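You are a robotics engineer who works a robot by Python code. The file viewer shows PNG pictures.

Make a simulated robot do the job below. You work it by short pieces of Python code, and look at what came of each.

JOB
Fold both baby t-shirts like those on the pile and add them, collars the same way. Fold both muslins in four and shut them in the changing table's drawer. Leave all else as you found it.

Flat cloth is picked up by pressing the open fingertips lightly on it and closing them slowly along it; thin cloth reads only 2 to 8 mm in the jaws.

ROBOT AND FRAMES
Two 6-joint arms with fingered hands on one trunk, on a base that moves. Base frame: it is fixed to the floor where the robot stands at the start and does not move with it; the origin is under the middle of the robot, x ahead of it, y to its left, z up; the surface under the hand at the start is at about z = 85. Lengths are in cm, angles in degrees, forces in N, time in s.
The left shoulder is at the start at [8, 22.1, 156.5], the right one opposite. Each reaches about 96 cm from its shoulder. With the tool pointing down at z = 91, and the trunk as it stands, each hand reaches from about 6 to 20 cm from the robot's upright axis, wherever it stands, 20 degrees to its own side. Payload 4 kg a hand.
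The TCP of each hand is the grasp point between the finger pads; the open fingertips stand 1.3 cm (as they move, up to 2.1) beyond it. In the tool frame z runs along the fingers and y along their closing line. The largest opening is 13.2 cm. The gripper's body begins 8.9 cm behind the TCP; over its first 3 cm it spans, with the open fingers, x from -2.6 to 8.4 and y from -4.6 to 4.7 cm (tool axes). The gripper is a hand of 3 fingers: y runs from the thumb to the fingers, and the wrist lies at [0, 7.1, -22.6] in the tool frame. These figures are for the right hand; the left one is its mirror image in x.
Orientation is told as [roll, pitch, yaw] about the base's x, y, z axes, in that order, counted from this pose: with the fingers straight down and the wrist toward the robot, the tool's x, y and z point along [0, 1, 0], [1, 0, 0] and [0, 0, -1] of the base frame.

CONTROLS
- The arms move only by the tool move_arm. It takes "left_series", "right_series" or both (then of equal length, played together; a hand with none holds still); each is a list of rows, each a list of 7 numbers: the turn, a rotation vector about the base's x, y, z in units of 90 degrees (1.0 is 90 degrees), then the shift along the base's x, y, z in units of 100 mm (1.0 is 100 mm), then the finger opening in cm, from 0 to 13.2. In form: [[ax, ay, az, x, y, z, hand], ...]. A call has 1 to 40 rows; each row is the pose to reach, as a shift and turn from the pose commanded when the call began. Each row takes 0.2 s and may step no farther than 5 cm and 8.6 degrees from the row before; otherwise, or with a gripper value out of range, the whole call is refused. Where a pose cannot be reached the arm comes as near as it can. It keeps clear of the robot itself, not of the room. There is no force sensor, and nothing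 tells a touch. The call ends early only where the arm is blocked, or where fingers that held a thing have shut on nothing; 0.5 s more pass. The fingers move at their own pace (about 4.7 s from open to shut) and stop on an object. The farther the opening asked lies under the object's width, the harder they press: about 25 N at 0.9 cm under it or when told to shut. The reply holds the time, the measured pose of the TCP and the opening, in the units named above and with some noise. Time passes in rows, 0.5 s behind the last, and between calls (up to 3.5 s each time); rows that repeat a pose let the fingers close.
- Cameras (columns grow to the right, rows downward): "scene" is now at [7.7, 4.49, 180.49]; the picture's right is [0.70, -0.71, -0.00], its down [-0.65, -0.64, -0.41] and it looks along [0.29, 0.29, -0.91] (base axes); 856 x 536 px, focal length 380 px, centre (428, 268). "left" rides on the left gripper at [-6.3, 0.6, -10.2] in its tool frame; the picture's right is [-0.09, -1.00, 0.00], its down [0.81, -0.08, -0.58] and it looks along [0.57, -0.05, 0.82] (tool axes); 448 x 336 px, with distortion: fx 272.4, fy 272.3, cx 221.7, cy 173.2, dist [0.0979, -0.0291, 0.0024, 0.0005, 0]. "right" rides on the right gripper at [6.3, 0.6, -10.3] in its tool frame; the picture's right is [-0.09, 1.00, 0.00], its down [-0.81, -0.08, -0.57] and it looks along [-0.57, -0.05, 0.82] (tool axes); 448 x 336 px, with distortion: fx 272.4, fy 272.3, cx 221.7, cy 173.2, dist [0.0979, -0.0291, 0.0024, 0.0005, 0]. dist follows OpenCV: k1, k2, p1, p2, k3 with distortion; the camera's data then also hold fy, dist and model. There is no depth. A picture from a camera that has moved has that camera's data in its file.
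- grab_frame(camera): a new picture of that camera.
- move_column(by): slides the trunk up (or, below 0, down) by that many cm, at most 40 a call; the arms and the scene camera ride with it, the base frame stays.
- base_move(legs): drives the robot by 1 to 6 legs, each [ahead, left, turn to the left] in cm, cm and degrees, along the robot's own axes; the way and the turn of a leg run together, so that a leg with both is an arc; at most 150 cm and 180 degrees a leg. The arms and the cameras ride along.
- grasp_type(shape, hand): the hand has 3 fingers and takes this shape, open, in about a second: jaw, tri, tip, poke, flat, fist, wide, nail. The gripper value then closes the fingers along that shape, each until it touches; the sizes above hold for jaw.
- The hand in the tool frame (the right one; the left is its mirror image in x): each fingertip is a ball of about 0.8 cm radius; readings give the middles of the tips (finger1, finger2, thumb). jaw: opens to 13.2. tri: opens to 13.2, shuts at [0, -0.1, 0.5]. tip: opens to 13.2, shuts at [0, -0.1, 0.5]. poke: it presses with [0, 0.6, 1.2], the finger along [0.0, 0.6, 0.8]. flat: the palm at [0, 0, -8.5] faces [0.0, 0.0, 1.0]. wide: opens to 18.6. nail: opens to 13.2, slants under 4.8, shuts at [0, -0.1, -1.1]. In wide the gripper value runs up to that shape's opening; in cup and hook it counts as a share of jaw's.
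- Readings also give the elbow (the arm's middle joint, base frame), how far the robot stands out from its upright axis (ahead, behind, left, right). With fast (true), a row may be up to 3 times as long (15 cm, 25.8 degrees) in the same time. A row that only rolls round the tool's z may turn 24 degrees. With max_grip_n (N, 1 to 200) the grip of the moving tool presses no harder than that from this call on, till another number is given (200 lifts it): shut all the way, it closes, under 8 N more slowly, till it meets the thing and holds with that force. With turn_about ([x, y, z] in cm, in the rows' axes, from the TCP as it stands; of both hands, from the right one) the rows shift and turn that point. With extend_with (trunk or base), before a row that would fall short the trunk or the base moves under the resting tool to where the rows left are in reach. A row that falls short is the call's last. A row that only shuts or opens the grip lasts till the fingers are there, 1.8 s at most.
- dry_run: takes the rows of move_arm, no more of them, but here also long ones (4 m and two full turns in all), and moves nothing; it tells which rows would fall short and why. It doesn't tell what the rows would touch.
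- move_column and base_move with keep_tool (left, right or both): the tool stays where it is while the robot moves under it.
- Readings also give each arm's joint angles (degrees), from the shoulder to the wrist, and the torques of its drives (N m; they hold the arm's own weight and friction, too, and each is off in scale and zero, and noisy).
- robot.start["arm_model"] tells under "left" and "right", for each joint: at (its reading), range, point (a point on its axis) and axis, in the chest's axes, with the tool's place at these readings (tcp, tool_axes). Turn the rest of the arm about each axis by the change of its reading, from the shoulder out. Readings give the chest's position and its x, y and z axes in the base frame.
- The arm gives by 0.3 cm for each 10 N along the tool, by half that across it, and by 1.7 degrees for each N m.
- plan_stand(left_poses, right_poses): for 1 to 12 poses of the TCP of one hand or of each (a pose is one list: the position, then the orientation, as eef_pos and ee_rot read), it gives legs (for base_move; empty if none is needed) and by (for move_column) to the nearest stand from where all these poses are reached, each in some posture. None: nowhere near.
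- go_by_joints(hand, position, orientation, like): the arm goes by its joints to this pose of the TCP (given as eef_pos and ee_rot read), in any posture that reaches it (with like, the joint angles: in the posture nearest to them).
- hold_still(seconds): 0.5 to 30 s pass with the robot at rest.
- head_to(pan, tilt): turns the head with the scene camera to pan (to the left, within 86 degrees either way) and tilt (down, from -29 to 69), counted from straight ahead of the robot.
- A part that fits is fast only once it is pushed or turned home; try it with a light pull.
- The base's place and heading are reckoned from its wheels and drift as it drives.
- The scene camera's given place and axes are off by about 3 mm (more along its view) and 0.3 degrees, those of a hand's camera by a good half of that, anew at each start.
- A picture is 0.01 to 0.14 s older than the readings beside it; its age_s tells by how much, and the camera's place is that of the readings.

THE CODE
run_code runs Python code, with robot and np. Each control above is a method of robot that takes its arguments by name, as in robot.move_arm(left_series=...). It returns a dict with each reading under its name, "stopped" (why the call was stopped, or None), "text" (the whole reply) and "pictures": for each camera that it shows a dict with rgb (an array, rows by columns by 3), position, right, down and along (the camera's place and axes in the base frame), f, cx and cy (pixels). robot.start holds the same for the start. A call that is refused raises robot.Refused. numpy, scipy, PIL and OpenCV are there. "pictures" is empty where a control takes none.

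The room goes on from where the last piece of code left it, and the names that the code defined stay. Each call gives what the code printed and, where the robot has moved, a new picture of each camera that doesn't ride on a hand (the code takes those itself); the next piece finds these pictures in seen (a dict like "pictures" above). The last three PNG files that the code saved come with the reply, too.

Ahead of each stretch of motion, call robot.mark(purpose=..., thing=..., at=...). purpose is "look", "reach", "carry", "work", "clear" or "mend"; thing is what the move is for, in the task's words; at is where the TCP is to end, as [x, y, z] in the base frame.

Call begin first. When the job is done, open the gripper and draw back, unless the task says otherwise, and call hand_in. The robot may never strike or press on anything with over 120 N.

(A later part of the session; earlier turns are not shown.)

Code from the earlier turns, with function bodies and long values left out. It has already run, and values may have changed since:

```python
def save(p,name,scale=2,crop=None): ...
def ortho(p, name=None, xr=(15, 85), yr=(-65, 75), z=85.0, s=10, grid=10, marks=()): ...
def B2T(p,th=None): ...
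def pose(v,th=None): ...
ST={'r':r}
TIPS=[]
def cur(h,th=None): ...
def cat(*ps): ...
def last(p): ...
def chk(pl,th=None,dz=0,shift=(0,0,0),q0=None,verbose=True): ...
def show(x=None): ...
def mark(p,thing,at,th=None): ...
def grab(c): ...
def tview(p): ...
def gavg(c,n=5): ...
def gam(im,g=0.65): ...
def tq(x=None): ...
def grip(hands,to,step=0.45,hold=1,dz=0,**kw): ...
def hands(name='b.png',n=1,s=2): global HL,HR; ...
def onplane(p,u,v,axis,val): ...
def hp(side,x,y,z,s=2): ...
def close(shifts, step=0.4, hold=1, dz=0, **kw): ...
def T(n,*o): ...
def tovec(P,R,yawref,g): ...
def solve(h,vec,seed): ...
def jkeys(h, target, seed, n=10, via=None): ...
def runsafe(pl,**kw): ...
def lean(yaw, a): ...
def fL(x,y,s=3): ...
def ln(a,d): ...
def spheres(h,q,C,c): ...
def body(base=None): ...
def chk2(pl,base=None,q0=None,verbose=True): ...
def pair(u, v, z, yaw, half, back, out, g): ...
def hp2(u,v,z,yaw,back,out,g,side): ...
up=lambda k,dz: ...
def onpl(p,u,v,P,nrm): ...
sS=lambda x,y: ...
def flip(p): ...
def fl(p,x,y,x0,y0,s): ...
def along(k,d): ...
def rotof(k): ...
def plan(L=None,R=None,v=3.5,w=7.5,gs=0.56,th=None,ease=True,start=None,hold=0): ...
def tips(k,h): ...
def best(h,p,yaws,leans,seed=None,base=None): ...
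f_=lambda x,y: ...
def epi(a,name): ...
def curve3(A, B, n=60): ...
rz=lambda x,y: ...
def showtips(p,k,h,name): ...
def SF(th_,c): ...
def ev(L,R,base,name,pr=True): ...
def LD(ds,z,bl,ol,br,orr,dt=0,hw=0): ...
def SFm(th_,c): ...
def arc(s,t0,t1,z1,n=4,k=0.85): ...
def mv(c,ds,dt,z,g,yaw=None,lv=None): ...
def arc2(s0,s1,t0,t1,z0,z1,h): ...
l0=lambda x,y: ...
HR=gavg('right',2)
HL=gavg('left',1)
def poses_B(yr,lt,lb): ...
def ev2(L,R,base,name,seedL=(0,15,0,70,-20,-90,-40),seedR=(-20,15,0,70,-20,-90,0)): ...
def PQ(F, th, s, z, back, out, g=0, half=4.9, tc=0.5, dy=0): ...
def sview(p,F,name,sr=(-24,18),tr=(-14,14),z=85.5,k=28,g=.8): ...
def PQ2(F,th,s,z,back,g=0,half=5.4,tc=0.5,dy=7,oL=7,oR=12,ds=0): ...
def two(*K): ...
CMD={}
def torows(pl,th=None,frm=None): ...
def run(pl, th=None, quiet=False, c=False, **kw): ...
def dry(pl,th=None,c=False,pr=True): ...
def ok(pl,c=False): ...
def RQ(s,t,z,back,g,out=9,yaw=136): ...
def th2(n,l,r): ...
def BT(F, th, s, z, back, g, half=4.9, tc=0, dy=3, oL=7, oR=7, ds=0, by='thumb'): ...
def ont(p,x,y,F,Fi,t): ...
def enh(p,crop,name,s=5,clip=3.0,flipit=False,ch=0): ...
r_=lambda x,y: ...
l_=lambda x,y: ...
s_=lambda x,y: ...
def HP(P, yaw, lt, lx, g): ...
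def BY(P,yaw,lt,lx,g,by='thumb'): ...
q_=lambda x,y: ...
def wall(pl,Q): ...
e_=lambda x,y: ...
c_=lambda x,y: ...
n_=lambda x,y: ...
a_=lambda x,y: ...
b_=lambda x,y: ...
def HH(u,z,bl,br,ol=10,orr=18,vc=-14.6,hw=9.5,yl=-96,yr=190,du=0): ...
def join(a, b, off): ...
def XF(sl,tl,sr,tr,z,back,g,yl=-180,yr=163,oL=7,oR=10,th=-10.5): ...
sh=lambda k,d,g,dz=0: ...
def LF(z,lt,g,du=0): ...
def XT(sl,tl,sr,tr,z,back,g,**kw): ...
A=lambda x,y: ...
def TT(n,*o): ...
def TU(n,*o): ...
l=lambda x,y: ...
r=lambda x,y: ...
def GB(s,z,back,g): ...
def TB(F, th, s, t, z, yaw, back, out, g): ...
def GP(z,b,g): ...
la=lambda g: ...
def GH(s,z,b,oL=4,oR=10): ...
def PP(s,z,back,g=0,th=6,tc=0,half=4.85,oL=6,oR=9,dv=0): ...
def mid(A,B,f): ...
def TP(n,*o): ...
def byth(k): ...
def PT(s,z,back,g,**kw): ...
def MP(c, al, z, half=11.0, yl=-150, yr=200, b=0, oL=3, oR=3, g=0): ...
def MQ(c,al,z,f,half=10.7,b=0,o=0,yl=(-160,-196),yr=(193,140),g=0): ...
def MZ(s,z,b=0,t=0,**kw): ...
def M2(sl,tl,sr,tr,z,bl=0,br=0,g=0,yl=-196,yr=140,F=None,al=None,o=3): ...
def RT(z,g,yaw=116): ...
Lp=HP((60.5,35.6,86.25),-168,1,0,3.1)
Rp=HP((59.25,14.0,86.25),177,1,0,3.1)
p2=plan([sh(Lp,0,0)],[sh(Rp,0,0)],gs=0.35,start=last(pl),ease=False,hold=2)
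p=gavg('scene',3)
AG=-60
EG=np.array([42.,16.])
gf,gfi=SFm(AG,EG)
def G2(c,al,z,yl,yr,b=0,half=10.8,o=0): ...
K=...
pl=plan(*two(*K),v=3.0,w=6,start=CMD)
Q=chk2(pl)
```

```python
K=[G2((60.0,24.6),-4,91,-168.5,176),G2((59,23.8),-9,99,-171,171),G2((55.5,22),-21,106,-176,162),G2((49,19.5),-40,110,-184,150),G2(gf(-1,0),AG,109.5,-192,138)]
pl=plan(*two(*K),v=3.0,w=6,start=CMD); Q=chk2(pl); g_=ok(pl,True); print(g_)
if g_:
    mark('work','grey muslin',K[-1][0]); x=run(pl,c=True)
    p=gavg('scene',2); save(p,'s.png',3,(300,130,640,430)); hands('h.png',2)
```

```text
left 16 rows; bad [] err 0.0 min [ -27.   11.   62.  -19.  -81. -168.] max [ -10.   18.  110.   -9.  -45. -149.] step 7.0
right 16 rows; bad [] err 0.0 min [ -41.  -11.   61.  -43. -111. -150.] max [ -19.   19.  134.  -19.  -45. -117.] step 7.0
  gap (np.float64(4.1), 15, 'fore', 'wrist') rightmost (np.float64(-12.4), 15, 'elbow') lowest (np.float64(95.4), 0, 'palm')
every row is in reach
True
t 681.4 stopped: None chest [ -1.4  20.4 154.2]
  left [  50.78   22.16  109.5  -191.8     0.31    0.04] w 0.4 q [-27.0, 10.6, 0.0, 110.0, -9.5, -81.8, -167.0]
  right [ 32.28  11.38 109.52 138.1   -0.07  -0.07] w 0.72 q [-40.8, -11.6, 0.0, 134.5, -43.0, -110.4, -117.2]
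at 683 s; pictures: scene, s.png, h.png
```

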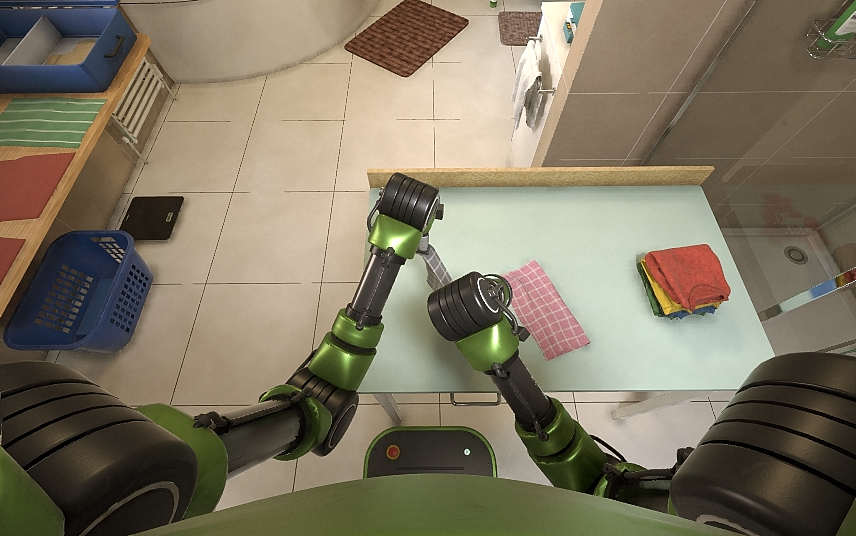

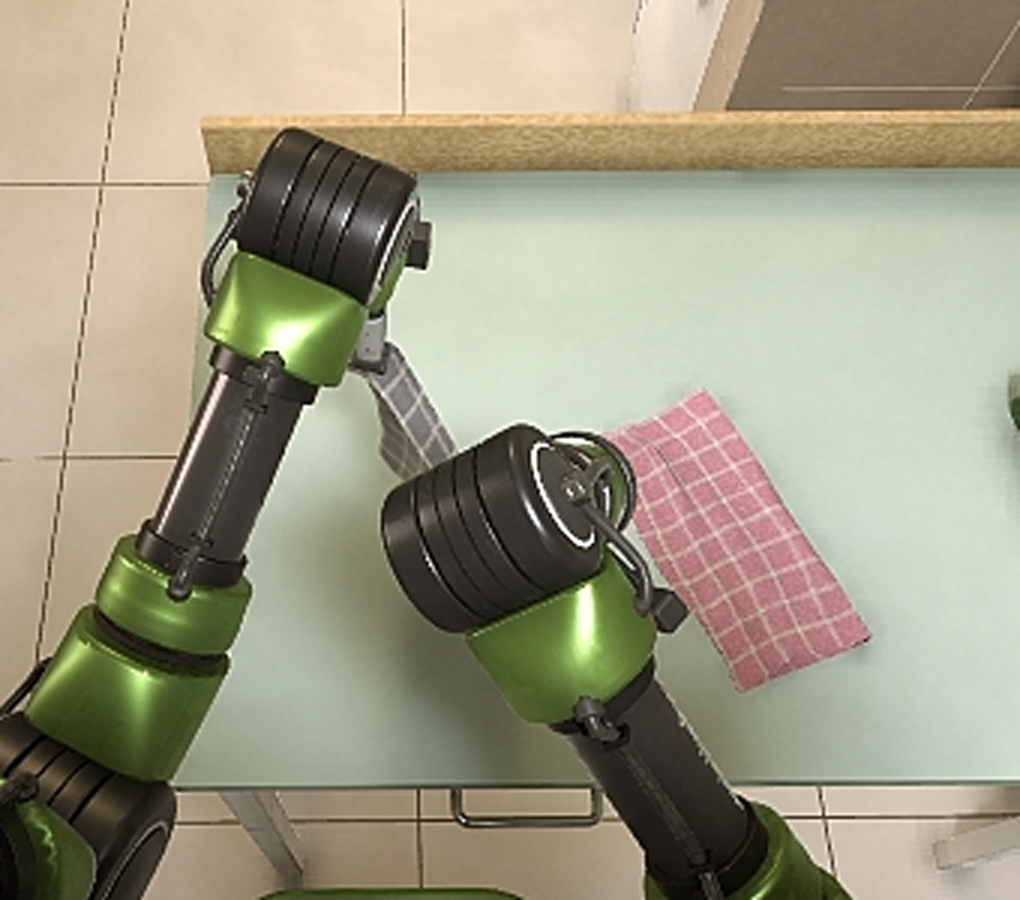

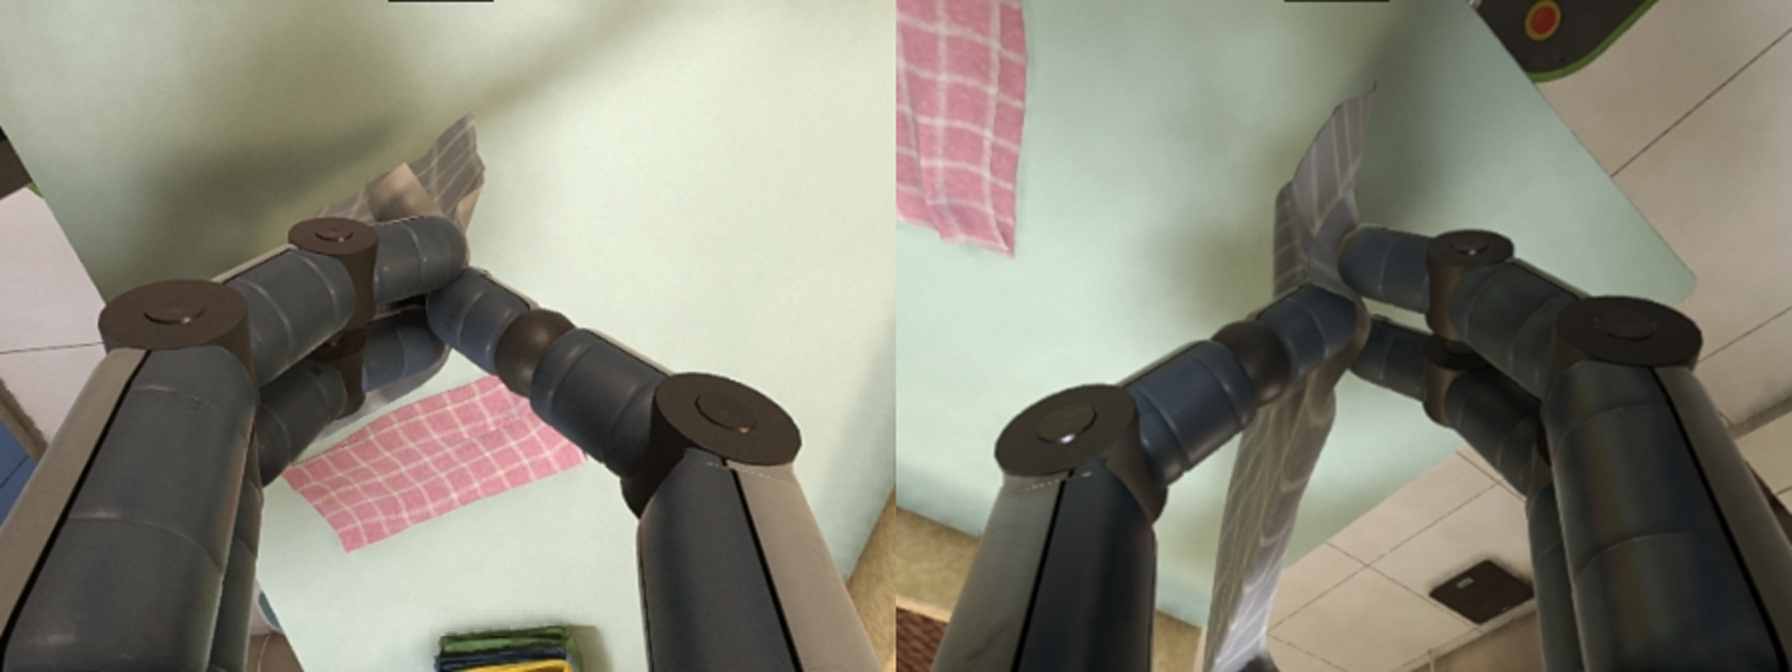

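```python
for z in(85.3,87,88.5):
    a=hp('l',472,115,z); b=hp('r',1375,88,z); print(z,a,gfi(a),b,gfi(b),np.linalg.norm(a-b).round(1))
print(gfi(cur('left')),gfi(cur('right')))
ortho(p,'o.png',(15,70),(-25,40),85.2,14,5)
```

```text
85.3 [52.  20.7 85.3] [ 0.9 11. ] [30.7 12.7 85.3] [ -2.8 -11.4] 22.8
87 [52.  21.1 87. ] [ 0.6 11.2] [30.5 12.4 87. ] [ -2.6 -11.8] 23.2
88.5 [52.  21.4 88.5] [ 0.3 11.4] [30.4 12.1 88.5] [ -2.4 -12. ] 23.5
[-0.9 10.7] [ -0.9 -10.7]
at 683 s; pictures: o.png
```

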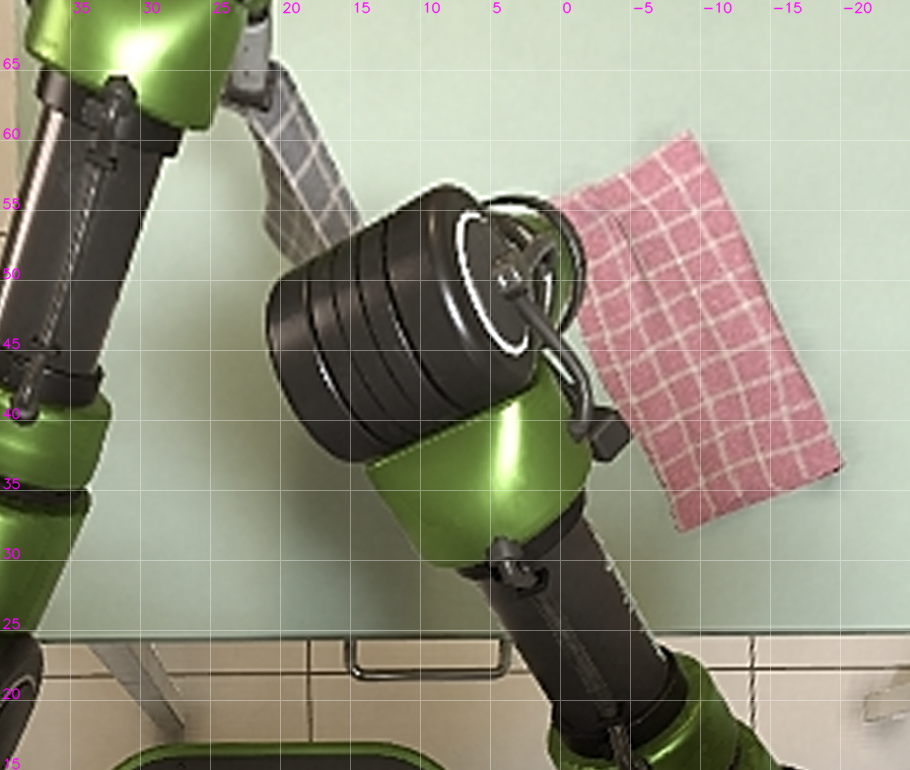

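```python
K=[G2(gf(1.0,0),AG,106.8,-194,136),G2(gf(5.5,0),AG,102.9,-196,134),G2(gf(10,0),AG,98.5,-198,132),G2(gf(14.2,0),AG,94.2,-200,130)]
pl=plan(*two(*K),v=2.2,w=6,start=CMD); Q=chk2(pl); g_=ok(pl,True); print(g_)
if g_:
    mark('work','grey muslin',K[-1][0]); x=run(pl,c=True)
    p=gavg('scene',3); sview(p,gf,'o.png',(-8,26),(-18,18),85.2,24); hands('h.png',2)
```

```text
left 12 rows; bad [] err 0.0 min [ -34.   11.   57.  -12.  -80. -168.] max [ -27.   29.  108.   -9.  -47. -161.] step 6.0
right 12 rows; bad [] err 0.0 min [ -40.  -15.  110.  -43. -109. -117.] max [ -11.  -12.  133.  -35.  -77. -115.] step 3.0
  gap (np.float64(3.9), 3, 'fore', 'wrist') rightmost (np.float64(-13.3), 3, 'elbow') lowest (np.float64(101.9), 11, 'palm')
every row is in reach
True
t 685.8 stopped: None chest [ -1.3  20.3 154.2]
  left [  58.4     8.96   94.23 -199.7     0.09   -0.35] w 0.4 q [-34.9, 28.3, 0.0, 57.9, -13.1, -48.0, -159.7]
  right [ 39.76  -1.78  94.16 130.1    0.09  -0.58] w 0.68 q [-9.9, -14.1, 0.0, 110.3, -34.5, -76.3, -117.5]
at 686 s; pictures: scene, o.png, h.png
```

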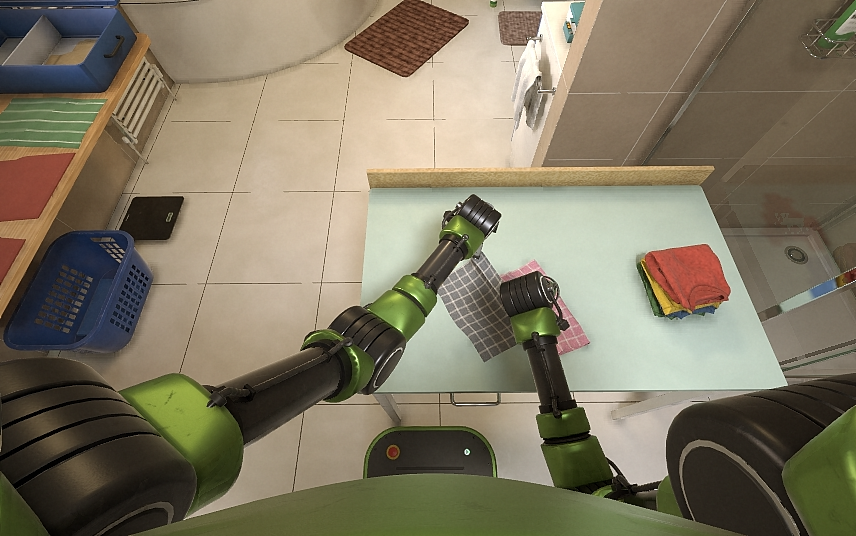

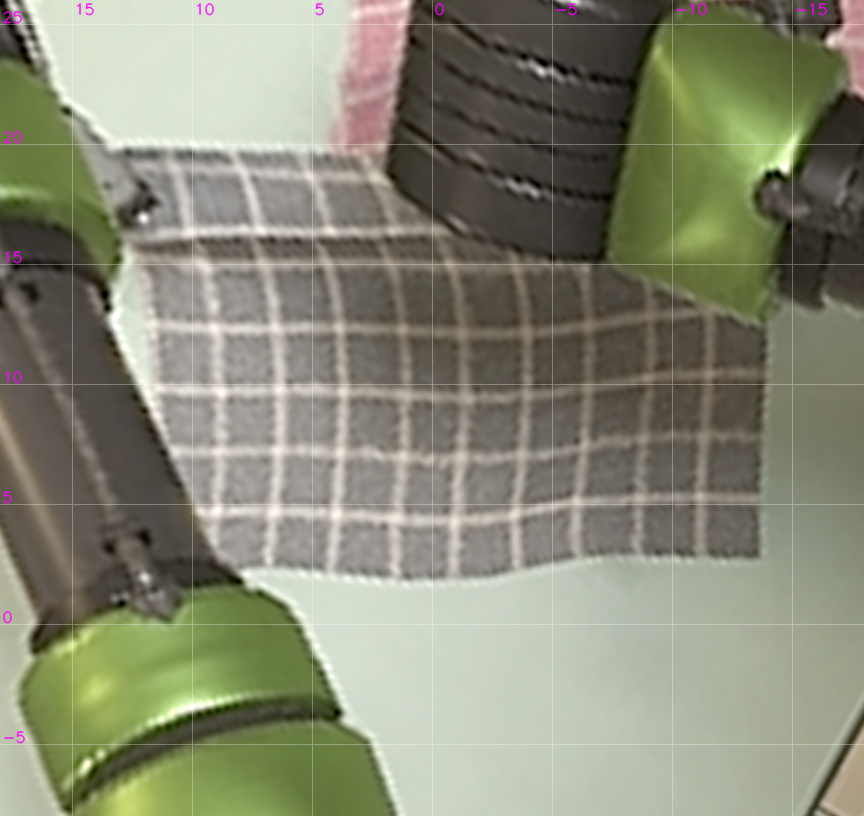

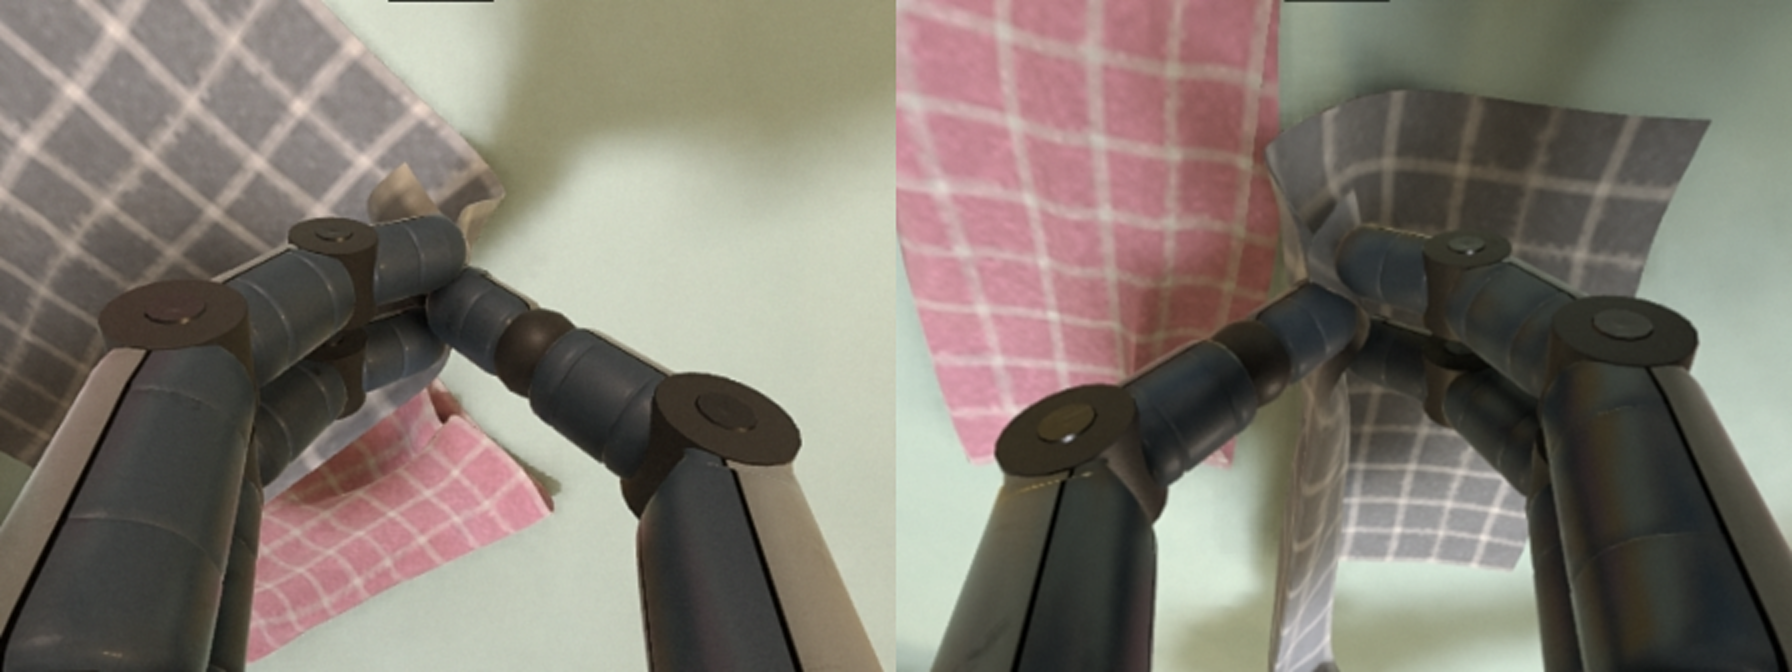

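```python
for n,o in(('near',('r',1710,121)),('far',('r',1515,570)),('e1',('r',1635,112)),('e2',('r',1555,103)),('e3',('r',1478,95)),('Ledge',('l',297,0)),('Ledge2',('l',470,148)),('Llow',('l',30,465)),('Llow2',('l',0,455))):
    a=hp(*o,85.2); print(n,a,gfi(a))
save(HR,'a.png',4,(150,0,448,336)); save(HL,'b.png',4,(100,30,330,260))
```

```text
near [31.5  7.1 85.2] [  2.5 -13.5]
far [53.1 20.  85.2] [ 2.1 11.6]
e1 [32.6  4.9 85.2] [  4.9 -13.7]
e2 [33.8  2.6 85.2] [  7.5 -13.8]
e3 [35.   0.4 85.2] [ 10.  -13.9]
Ledge [55.4 15.1 85.2] [ 7.5 11.2]
Ledge2 [59.4  9.9 85.2] [14. 12.]
Llow [35.3  0.3 85.2] [ 10.2 -13.7]
Llow2 [34.5  1.2 85.2] [  9.1 -13.9]
at 686 s; pictures: a.png, b.png
```

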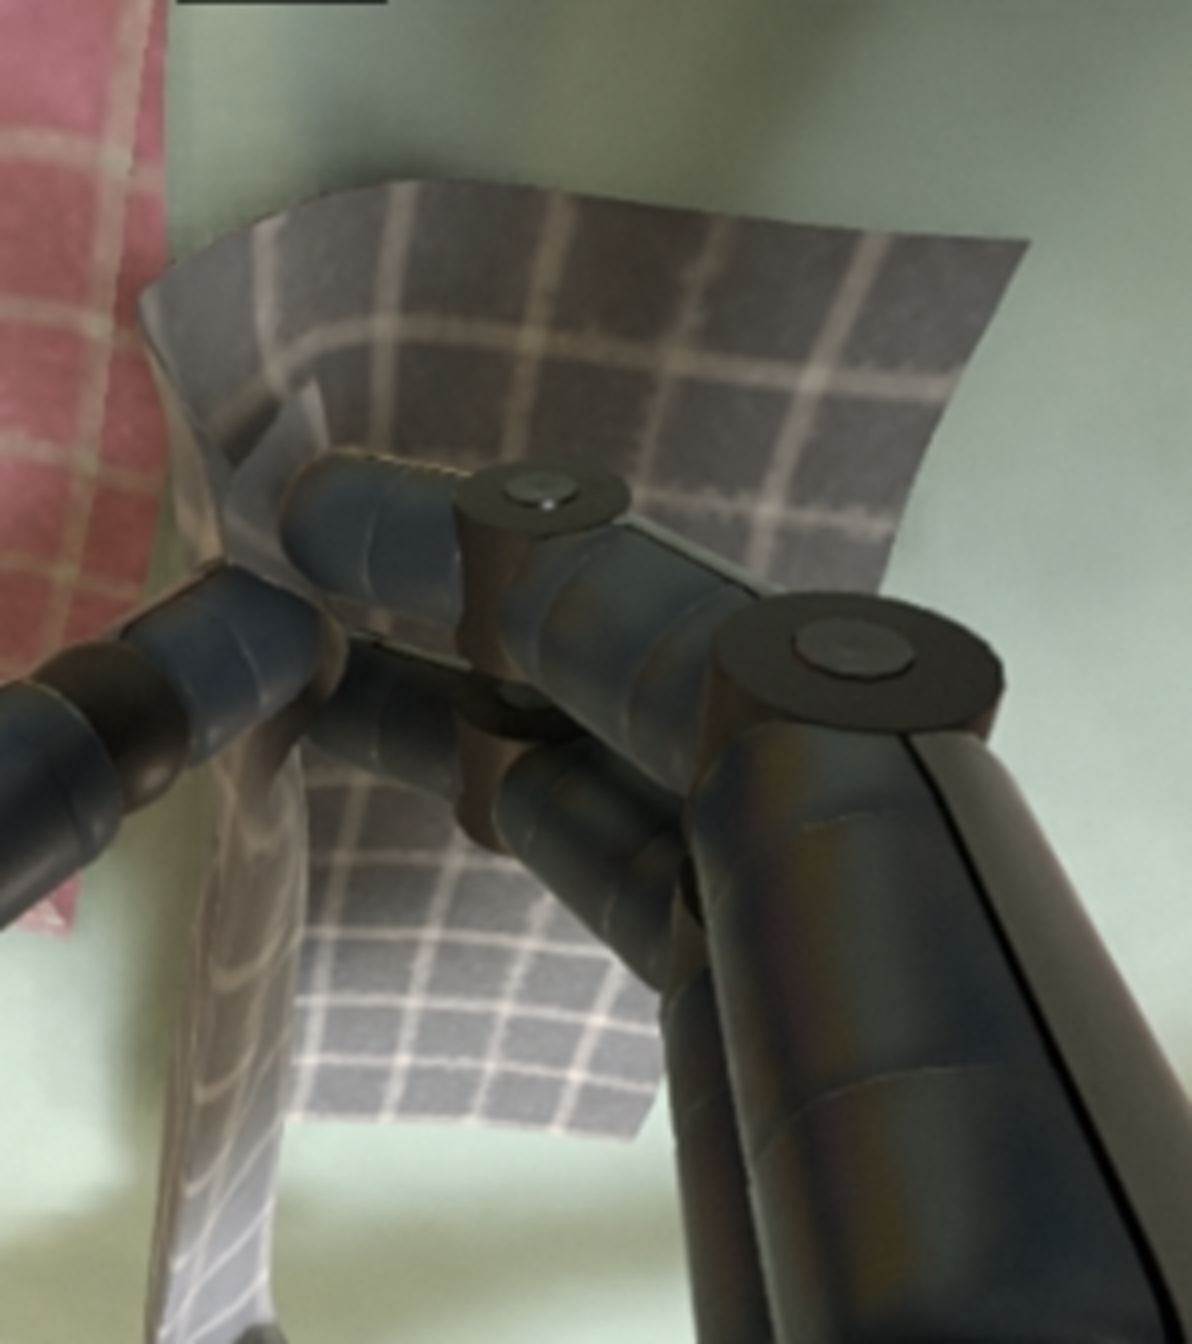

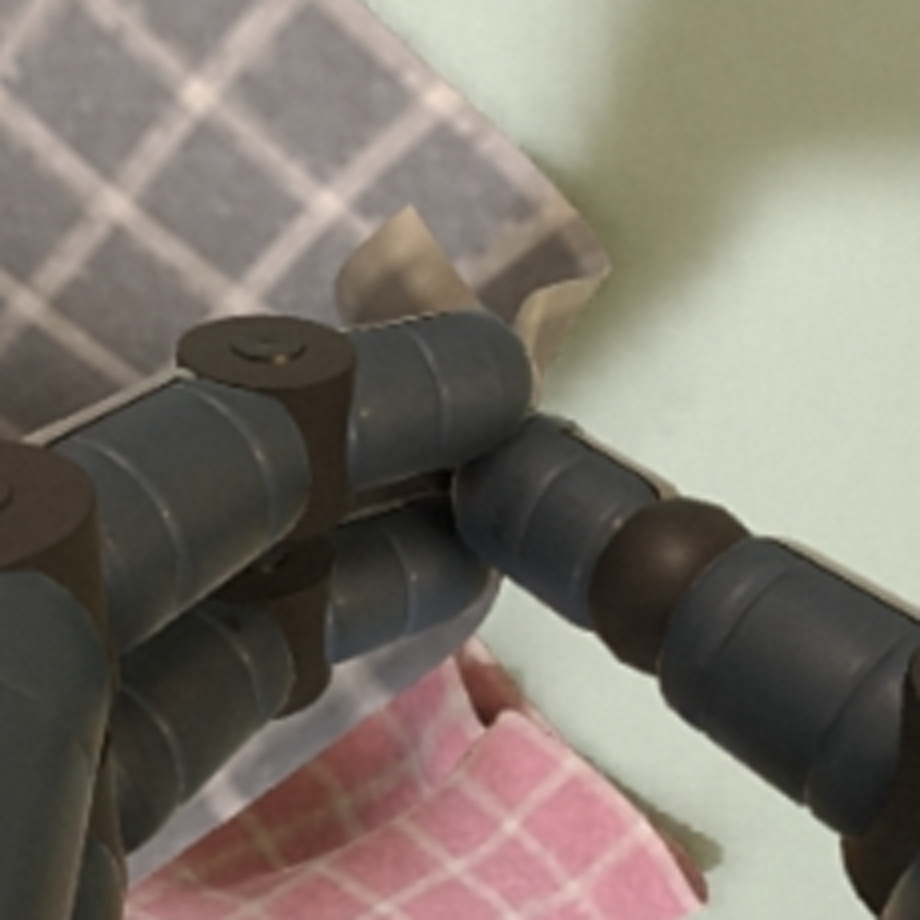

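```python
K=[G2(gf(11.2,-.25),AG,93.1,-200,128),G2(gf(8.2,-.55),AG,90.7,-200,126),G2(gf(6.3,-.7),AG,88.2,-200,124),G2(gf(5.9,-.7),AG,86.9,-200,123)]
pl=plan(*two(*K),v=1.8,w=6,start=CMD); Q=chk2(pl); g_=ok(pl,True); print(g_)
if g_:
    mark('work','grey muslin',K[-1][0]); x=run(pl,c=True)
    p=gavg('scene',3); sview(p,gf,'o.png',(-8,26),(-18,18),85.2,24); hands('h.png',2)
```

```text
left 8 rows; bad [] err 0.0 min [ -34.   17.   60.  -12.  -48. -164.] max [ -31.   27.   66.  -10.  -40. -161.] step 3.0
right 8 rows; bad [] err 0.0 min [ -27.  -15.   98.  -40.  -82. -115.] max [-12. -14. 110. -36. -78. -90.] step 4.0
  gap (np.float64(4.1), 5, 'fore', 'wrist') rightmost (np.float64(-13.3), 5, 'elbow') lowest (np.float64(94.6), 7, 'palm')
every row is in reach
True
t 688.0 stopped: None chest [ -1.4  20.4 154.2]
  left [  53.66   15.82   86.89 -199.7     0.12   -0.26] w 0.4 q [-31.3, 16.6, 0.0, 63.2, -11.4, -41.0, -162.7]
  right [ 35.03   5.06  86.92 123.2    0.03  -0.22] w 0.68 q [-26.9, -15.0, 0.0, 98.9, -40.2, -81.3, -90.6]
at 688 s; pictures: scene, o.png, h.png
```

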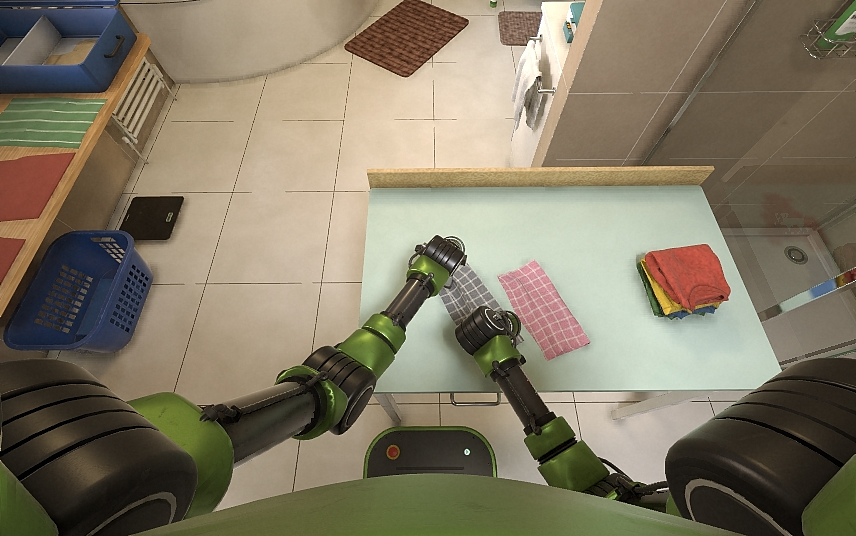

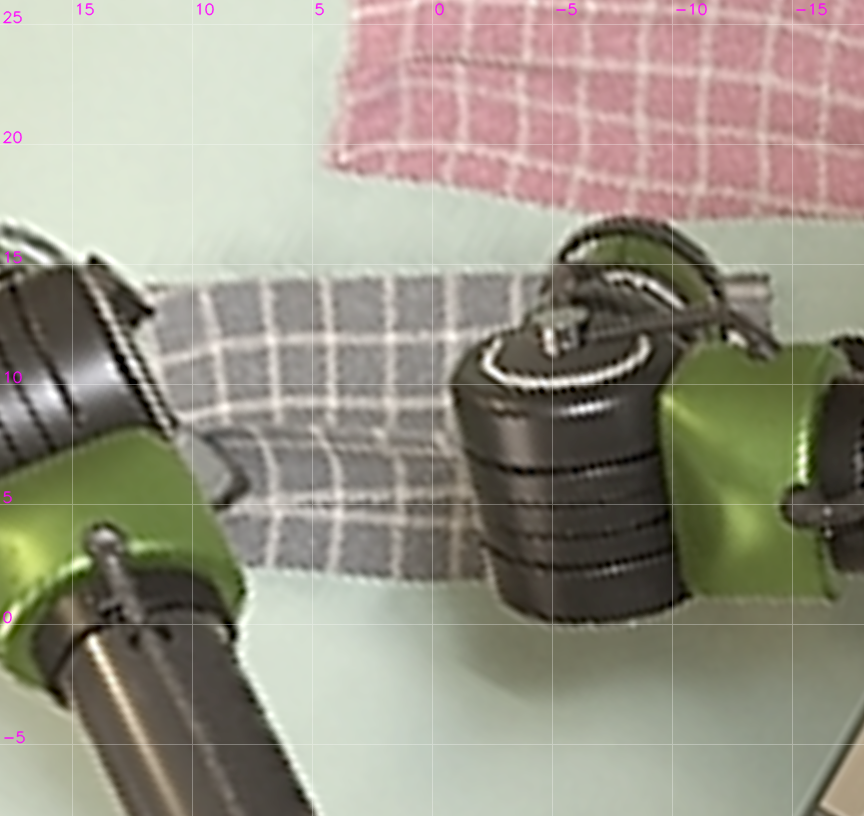

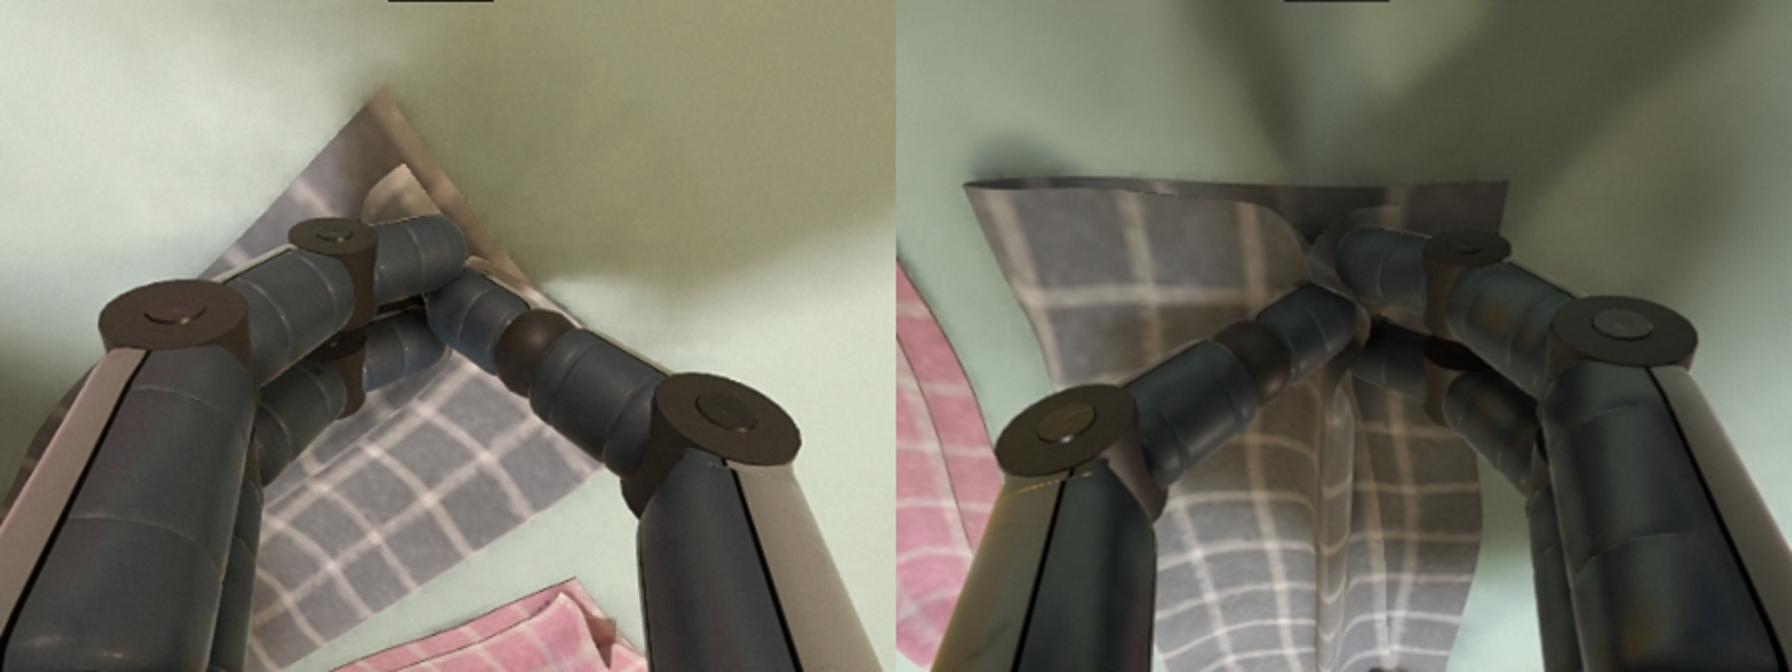

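```python
seenw=set()
for h,s_,w,t in TIPS:
    if s_=='jaw' and (h,round(w*2)/2) not in seenw and w<8: seenw.add((h,round(w*2)/2)); print(h,w,t)
for n,o,z in(('Ltop',('l',405,165),85.9),('Llow',('l',383,90),85.2),('Rtop',('r',1398,205),85.7),('Rlow',('r',1508,181),85.2),('Rfold',('r',965,185),85.7),('Lfold',('l',603,465),85.5)):
    a=hp(*o,z); print(n,a,gfi(a))
for h in('left','right'): print(h,[ (gfi(t),round(t[2],2)) for t in tips(cur(h),h)])
```

```text
left 4.43 [[-1.21, 2.99, 0.53], [1.2, 2.95, 0.51], [0.0, -3.15, 0.4]]
right 4.68 [[1.16, 3.08, 0.46], [-1.25, 3.11, 0.56], [-0.02, -3.21, 0.39]]
left 0.94 [[-1.13, 0.78, 0.29], [1.18, 0.67, 0.3], [0.09, -0.51, 0.01]]
right 1.12 [[1.22, 0.8, 0.3], [-1.21, 0.7, 0.2], [0.02, -0.58, 0.05]]
right 4.14 [[1.23, 2.83, 0.44], [-1.21, 2.93, 0.48], [-0.04, -3.03, 0.49]]
left 3.28 [[-1.21, 2.3, 0.49], [1.25, 2.36, 0.5], [-0.01, -2.54, 0.44]]
right 2.63 [[1.19, 2.04, 0.42], [-1.23, 2.01, 0.51], [-0.08, -2.23, 0.41]]
right 0.65 [[1.18, 0.65, 0.28], [-1.27, 0.72, 0.21], [0.0, -0.44, 0.12]]
right 3.38 [[1.2, 2.62, 0.48], [-1.15, 2.63, 0.42], [0.01, -2.71, 0.52]]
left 2.92 [[-1.17, 2.26, 0.46], [1.26, 2.16, 0.51], [-0.03, -2.29, 0.49]]
left 2.41 [[-1.18, 1.89, 0.52], [1.21, 2.01, 0.49], [-0.03, -2.04, 0.45]]
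left 0.58 [[-1.2, 0.4, 0.22], [1.21, 0.42, 0.24], [0.02, -0.19, -0.08]]
left 0.0 [[-1.23, 0.36, 0.49], [1.25, 0.37, 0.48], [0.01, -0.46, 0.37]]
right 6.95 [[1.13, 4.28, 0.45], [-1.15, 4.2, 0.48], [0.04, -4.39, 0.5]]
left 4.14 [[-1.23, 2.82, 0.42], [1.19, 2.8, 0.43], [0.03, -2.91, 0.37]]
left 1.33 [[-1.17, 0.9, 0.36], [1.13, 1.08, 0.32], [-0.05, -1.08, 0.22]]
left 4.93 [[-1.18, 3.28, 0.55], [1.22, 3.34, 0.49], [0.1, -3.43, 0.39]]
right 4.9 [[1.13, 3.31, 0.53], [-1.1, 3.31, 0.51], [0.04, -3.41, 0.36]]
left 5.44 [[-1.17, 3.5, 0.46], [1.21, 3.45, 0.51], [-0.03, -3.59, 0.38]]
right 3.02 [[1.18, 2.37, 0.51], [-1.24, 2.37, 0.66], [-0.01, -2.51, 0.41]]
right 0.11 [[1.16, 0.74, 0.37], [-1.2, 0.54, 0.42], [0.01, -0.48, 0.23]]
left 6.41 [[-1.23, 3.99, 0.55], [1.26, 4.03, 0.49], [-0.01, -4.02, 0.42]]
right 5.98 [[1.1, 3.87, 0.52], [-1.26, 3.8, 0.52], [0.01, -3.87, 0.51]]
Ltop [53.5 18.9 85.9] [ 3.2 11.4]
Llow [53.4 20.2 85.2] [ 2.1 12. ]
Rtop [32.7  5.2 85.7] [  4.7 -13.5]
Rlow [31.3  7.2 85.2] [  2.3 -13.7]
Rfold [36.6 -2.9 85.7] [ 13.7 -14.1]
Lfold [56.7  8.6 85.5] [13.8  9. ]
left [(array([6.1, 8.6]), np.float64(86.4)), (array([ 4.6, 10.4]), np.float64(86.4)), (array([ 6.5, 10.5]), np.float64(86.5))]
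right [(array([  5.2, -12.7]), np.float64(86.4)), (array([  5.1, -10.3]), np.float64(86.4)), (array([  6.8, -11.4]), np.float64(86.5))]
at 688 s; pictures: none, as the robot has not moved
```

```python
def thumbpos(h):
    P,R=pose(cur(h)); return B2T(P+R@np.array(ST['r'][h+'_fingertips'][2]))
tl,tr_=thumbpos('left'),thumbpos('right'); print(gfi(tl),gfi(tr_))
sl,sr=gfi(tl),gfi(tr_)
def dn(h,z): k=CMD[h].copy(); k[2]=z; return k
KL=[dn('left',86.5),BY([*gf(sl[0],sl[1]+.2),86.07],-201,0,0,1.3),BY([*gf(sl[0],sl[1]+.6),86.07],-202,0,0,2.1)]
KR=[dn('right',86.5),BY([*gf(*sr),86.07],122,0,0,1.3),BY([*gf(*sr),86.07],121,0,0,2.5)]
pl=plan(KL,KR,v=.6,w=6,gs=.35,start=CMD,ease=False); Q=chk2(pl); g_=ok(pl,True); print(g_); print(pl['right'].round(2))
if g_:
    mark('work','grey muslin',KL[-1]); x=run(pl,c=True); tq()
    p=gavg('scene',3); sview(p,gf,'o.png',(-8,26),(-18,18),85.2,24); hands('h.png',2)
```

```text
[ 6.3 10.3] [  6.6 -11.5]
left 8 rows; bad [] err 0.0 min [ -31.   15.   62.  -10.  -40. -168.] max [ -30.   17.   65.   -8.  -40. -164.] step 1.0
right 8 rows; bad [] err 0.0 min [-30. -14.  97. -40. -84. -90.] max [-27. -14.  97. -40. -81. -86.] step 1.0
  gap (np.float64(3.8), 7, 'fore', 'wrist') rightmost (np.float64(-13.2), 4, 'elbow') lowest (np.float64(94.2), 7, 'palm')
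every row is in reach
True
[[ 34.95   5.2   86.49 122.92   0.     0.     0.1 ]
 [ 34.83   5.37  86.48 122.67   0.     0.     0.43]
 [ 34.72   5.54  86.47 122.42   0.     0.     0.77]
 [ 34.6    5.72  86.47 122.15   0.     0.     1.11]
 [ 34.5    5.88  86.47 121.87   0.     0.     1.46]
 [ 34.41   6.04  86.47 121.59   0.     0.     1.81]
 [ 34.33   6.19  86.47 121.3    0.     0.     2.15]
 [ 34.26   6.33  86.47 121.     0.     0.     2.5 ]]
t 690.2 stopped: None chest [ -1.4  20.4 154.2]
  left [  52.83   16.6    86.48 -201.8     0.19   -0.07] w 2.23 q [-30.6, 14.7, 0.0, 65.1, -8.4, -40.6, -167.0]
  right [ 34.27   6.25  86.48 121.3    0.19  -0.12] w 2.38 q [-29.7, -14.6, 0.0, 97.8, -40.1, -83.9, -86.7]
    left tq [1.1, 12.06, 0.74, 8.82, -0.23, 0.73, 0.05] tips [[-1.19, 1.93, 0.44], [1.23, 1.85, 0.46], [0.04, -1.54, 0.3]]
    right tq [-0.26, 3.58, -0.6, 6.67, -0.43, -0.02, 0.07] tips [[1.13, 1.9, 0.51], [-1.17, 1.54, 0.36], [0.05, -1.78, 0.31]]
at 691 s; pictures: scene, o.png, h.png
```

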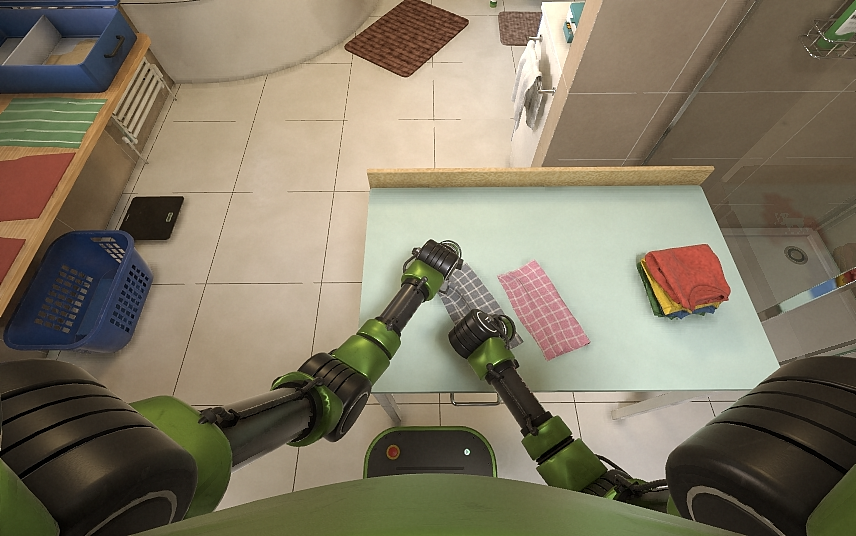

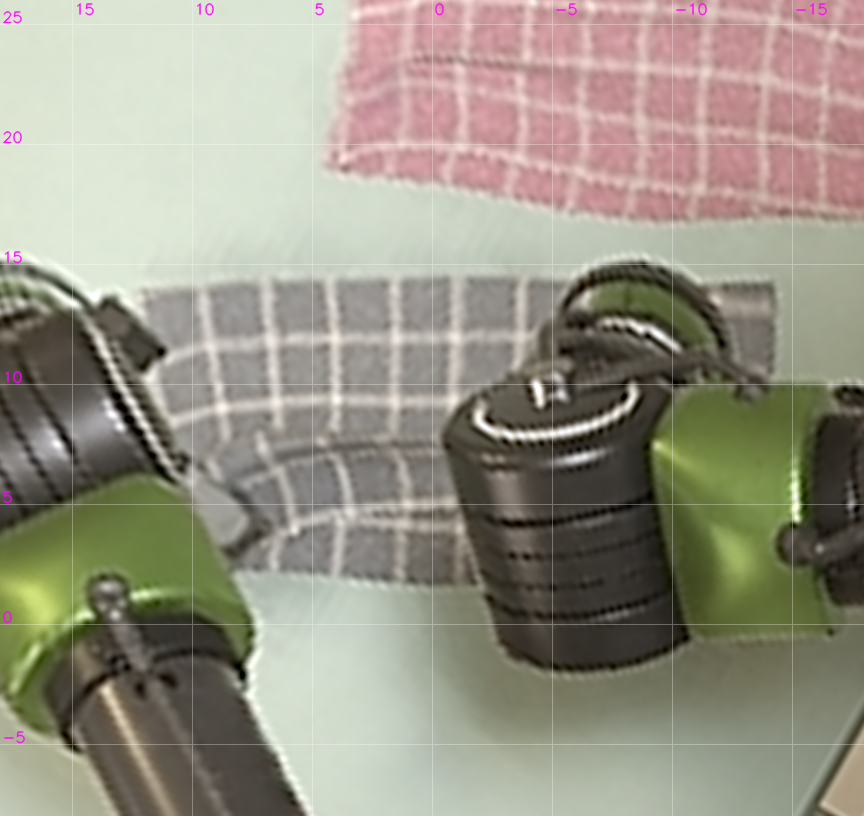

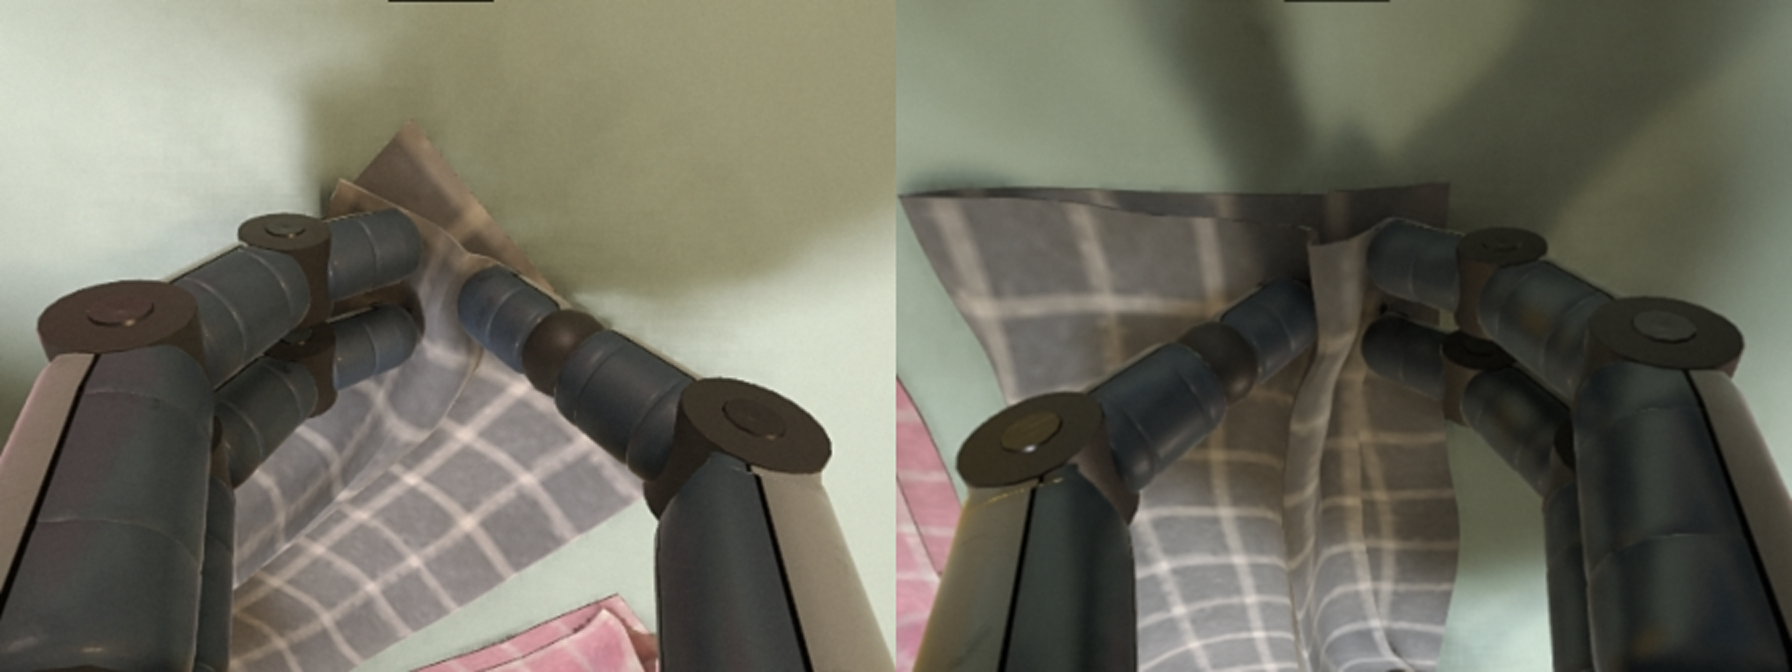

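```python
KL=[BY([*gf(sl[0]-.1,sl[1]+1.15),86.05],-203,0,0,3.0)]
KR=[BY([*gf(sr[0],sr[1]-.25),86.03],120,0,0,3.9)]
pl=plan(KL,KR,v=.6,w=6,gs=.35,start=CMD,ease=False); g_=ok(pl,True); print(g_)
if g_:
    x=run(pl,c=True); tq()
    p=gavg('scene',3); sview(p,gf,'o.png',(-8,26),(-18,18),85.2,24); hands('h.png',2)
```

```text
every row is in reach
True
t 692.5 stopped: None chest [ -1.4  20.4 154.2]
  left [  52.81   17.18   86.44 -202.8     0.28   -0.12] w 2.81 q [-29.8, 14.2, 0.0, 65.8, -6.6, -40.6, -169.8]
  right [ 33.77   6.77  86.46 120.3    0.24  -0.21] w 3.96 q [-31.1, -14.6, 0.0, 97.8, -39.9, -85.5, -84.8]
    left tq [0.87, 12.29, 0.56, 9.39, -0.18, 0.77, 0.06] tips [[-1.19, 1.93, 0.44], [1.21, 1.82, 0.39], [-0.03, -2.05, 0.2]]
    right tq [0.33, 2.27, 0.0, 7.67, -0.46, -0.01, 0.05] tips [[1.23, 2.6, 0.38], [-1.19, 2.31, 0.4], [-0.01, -2.78, 0.37]]
at 693 s; pictures: scene, o.png, h.png
```

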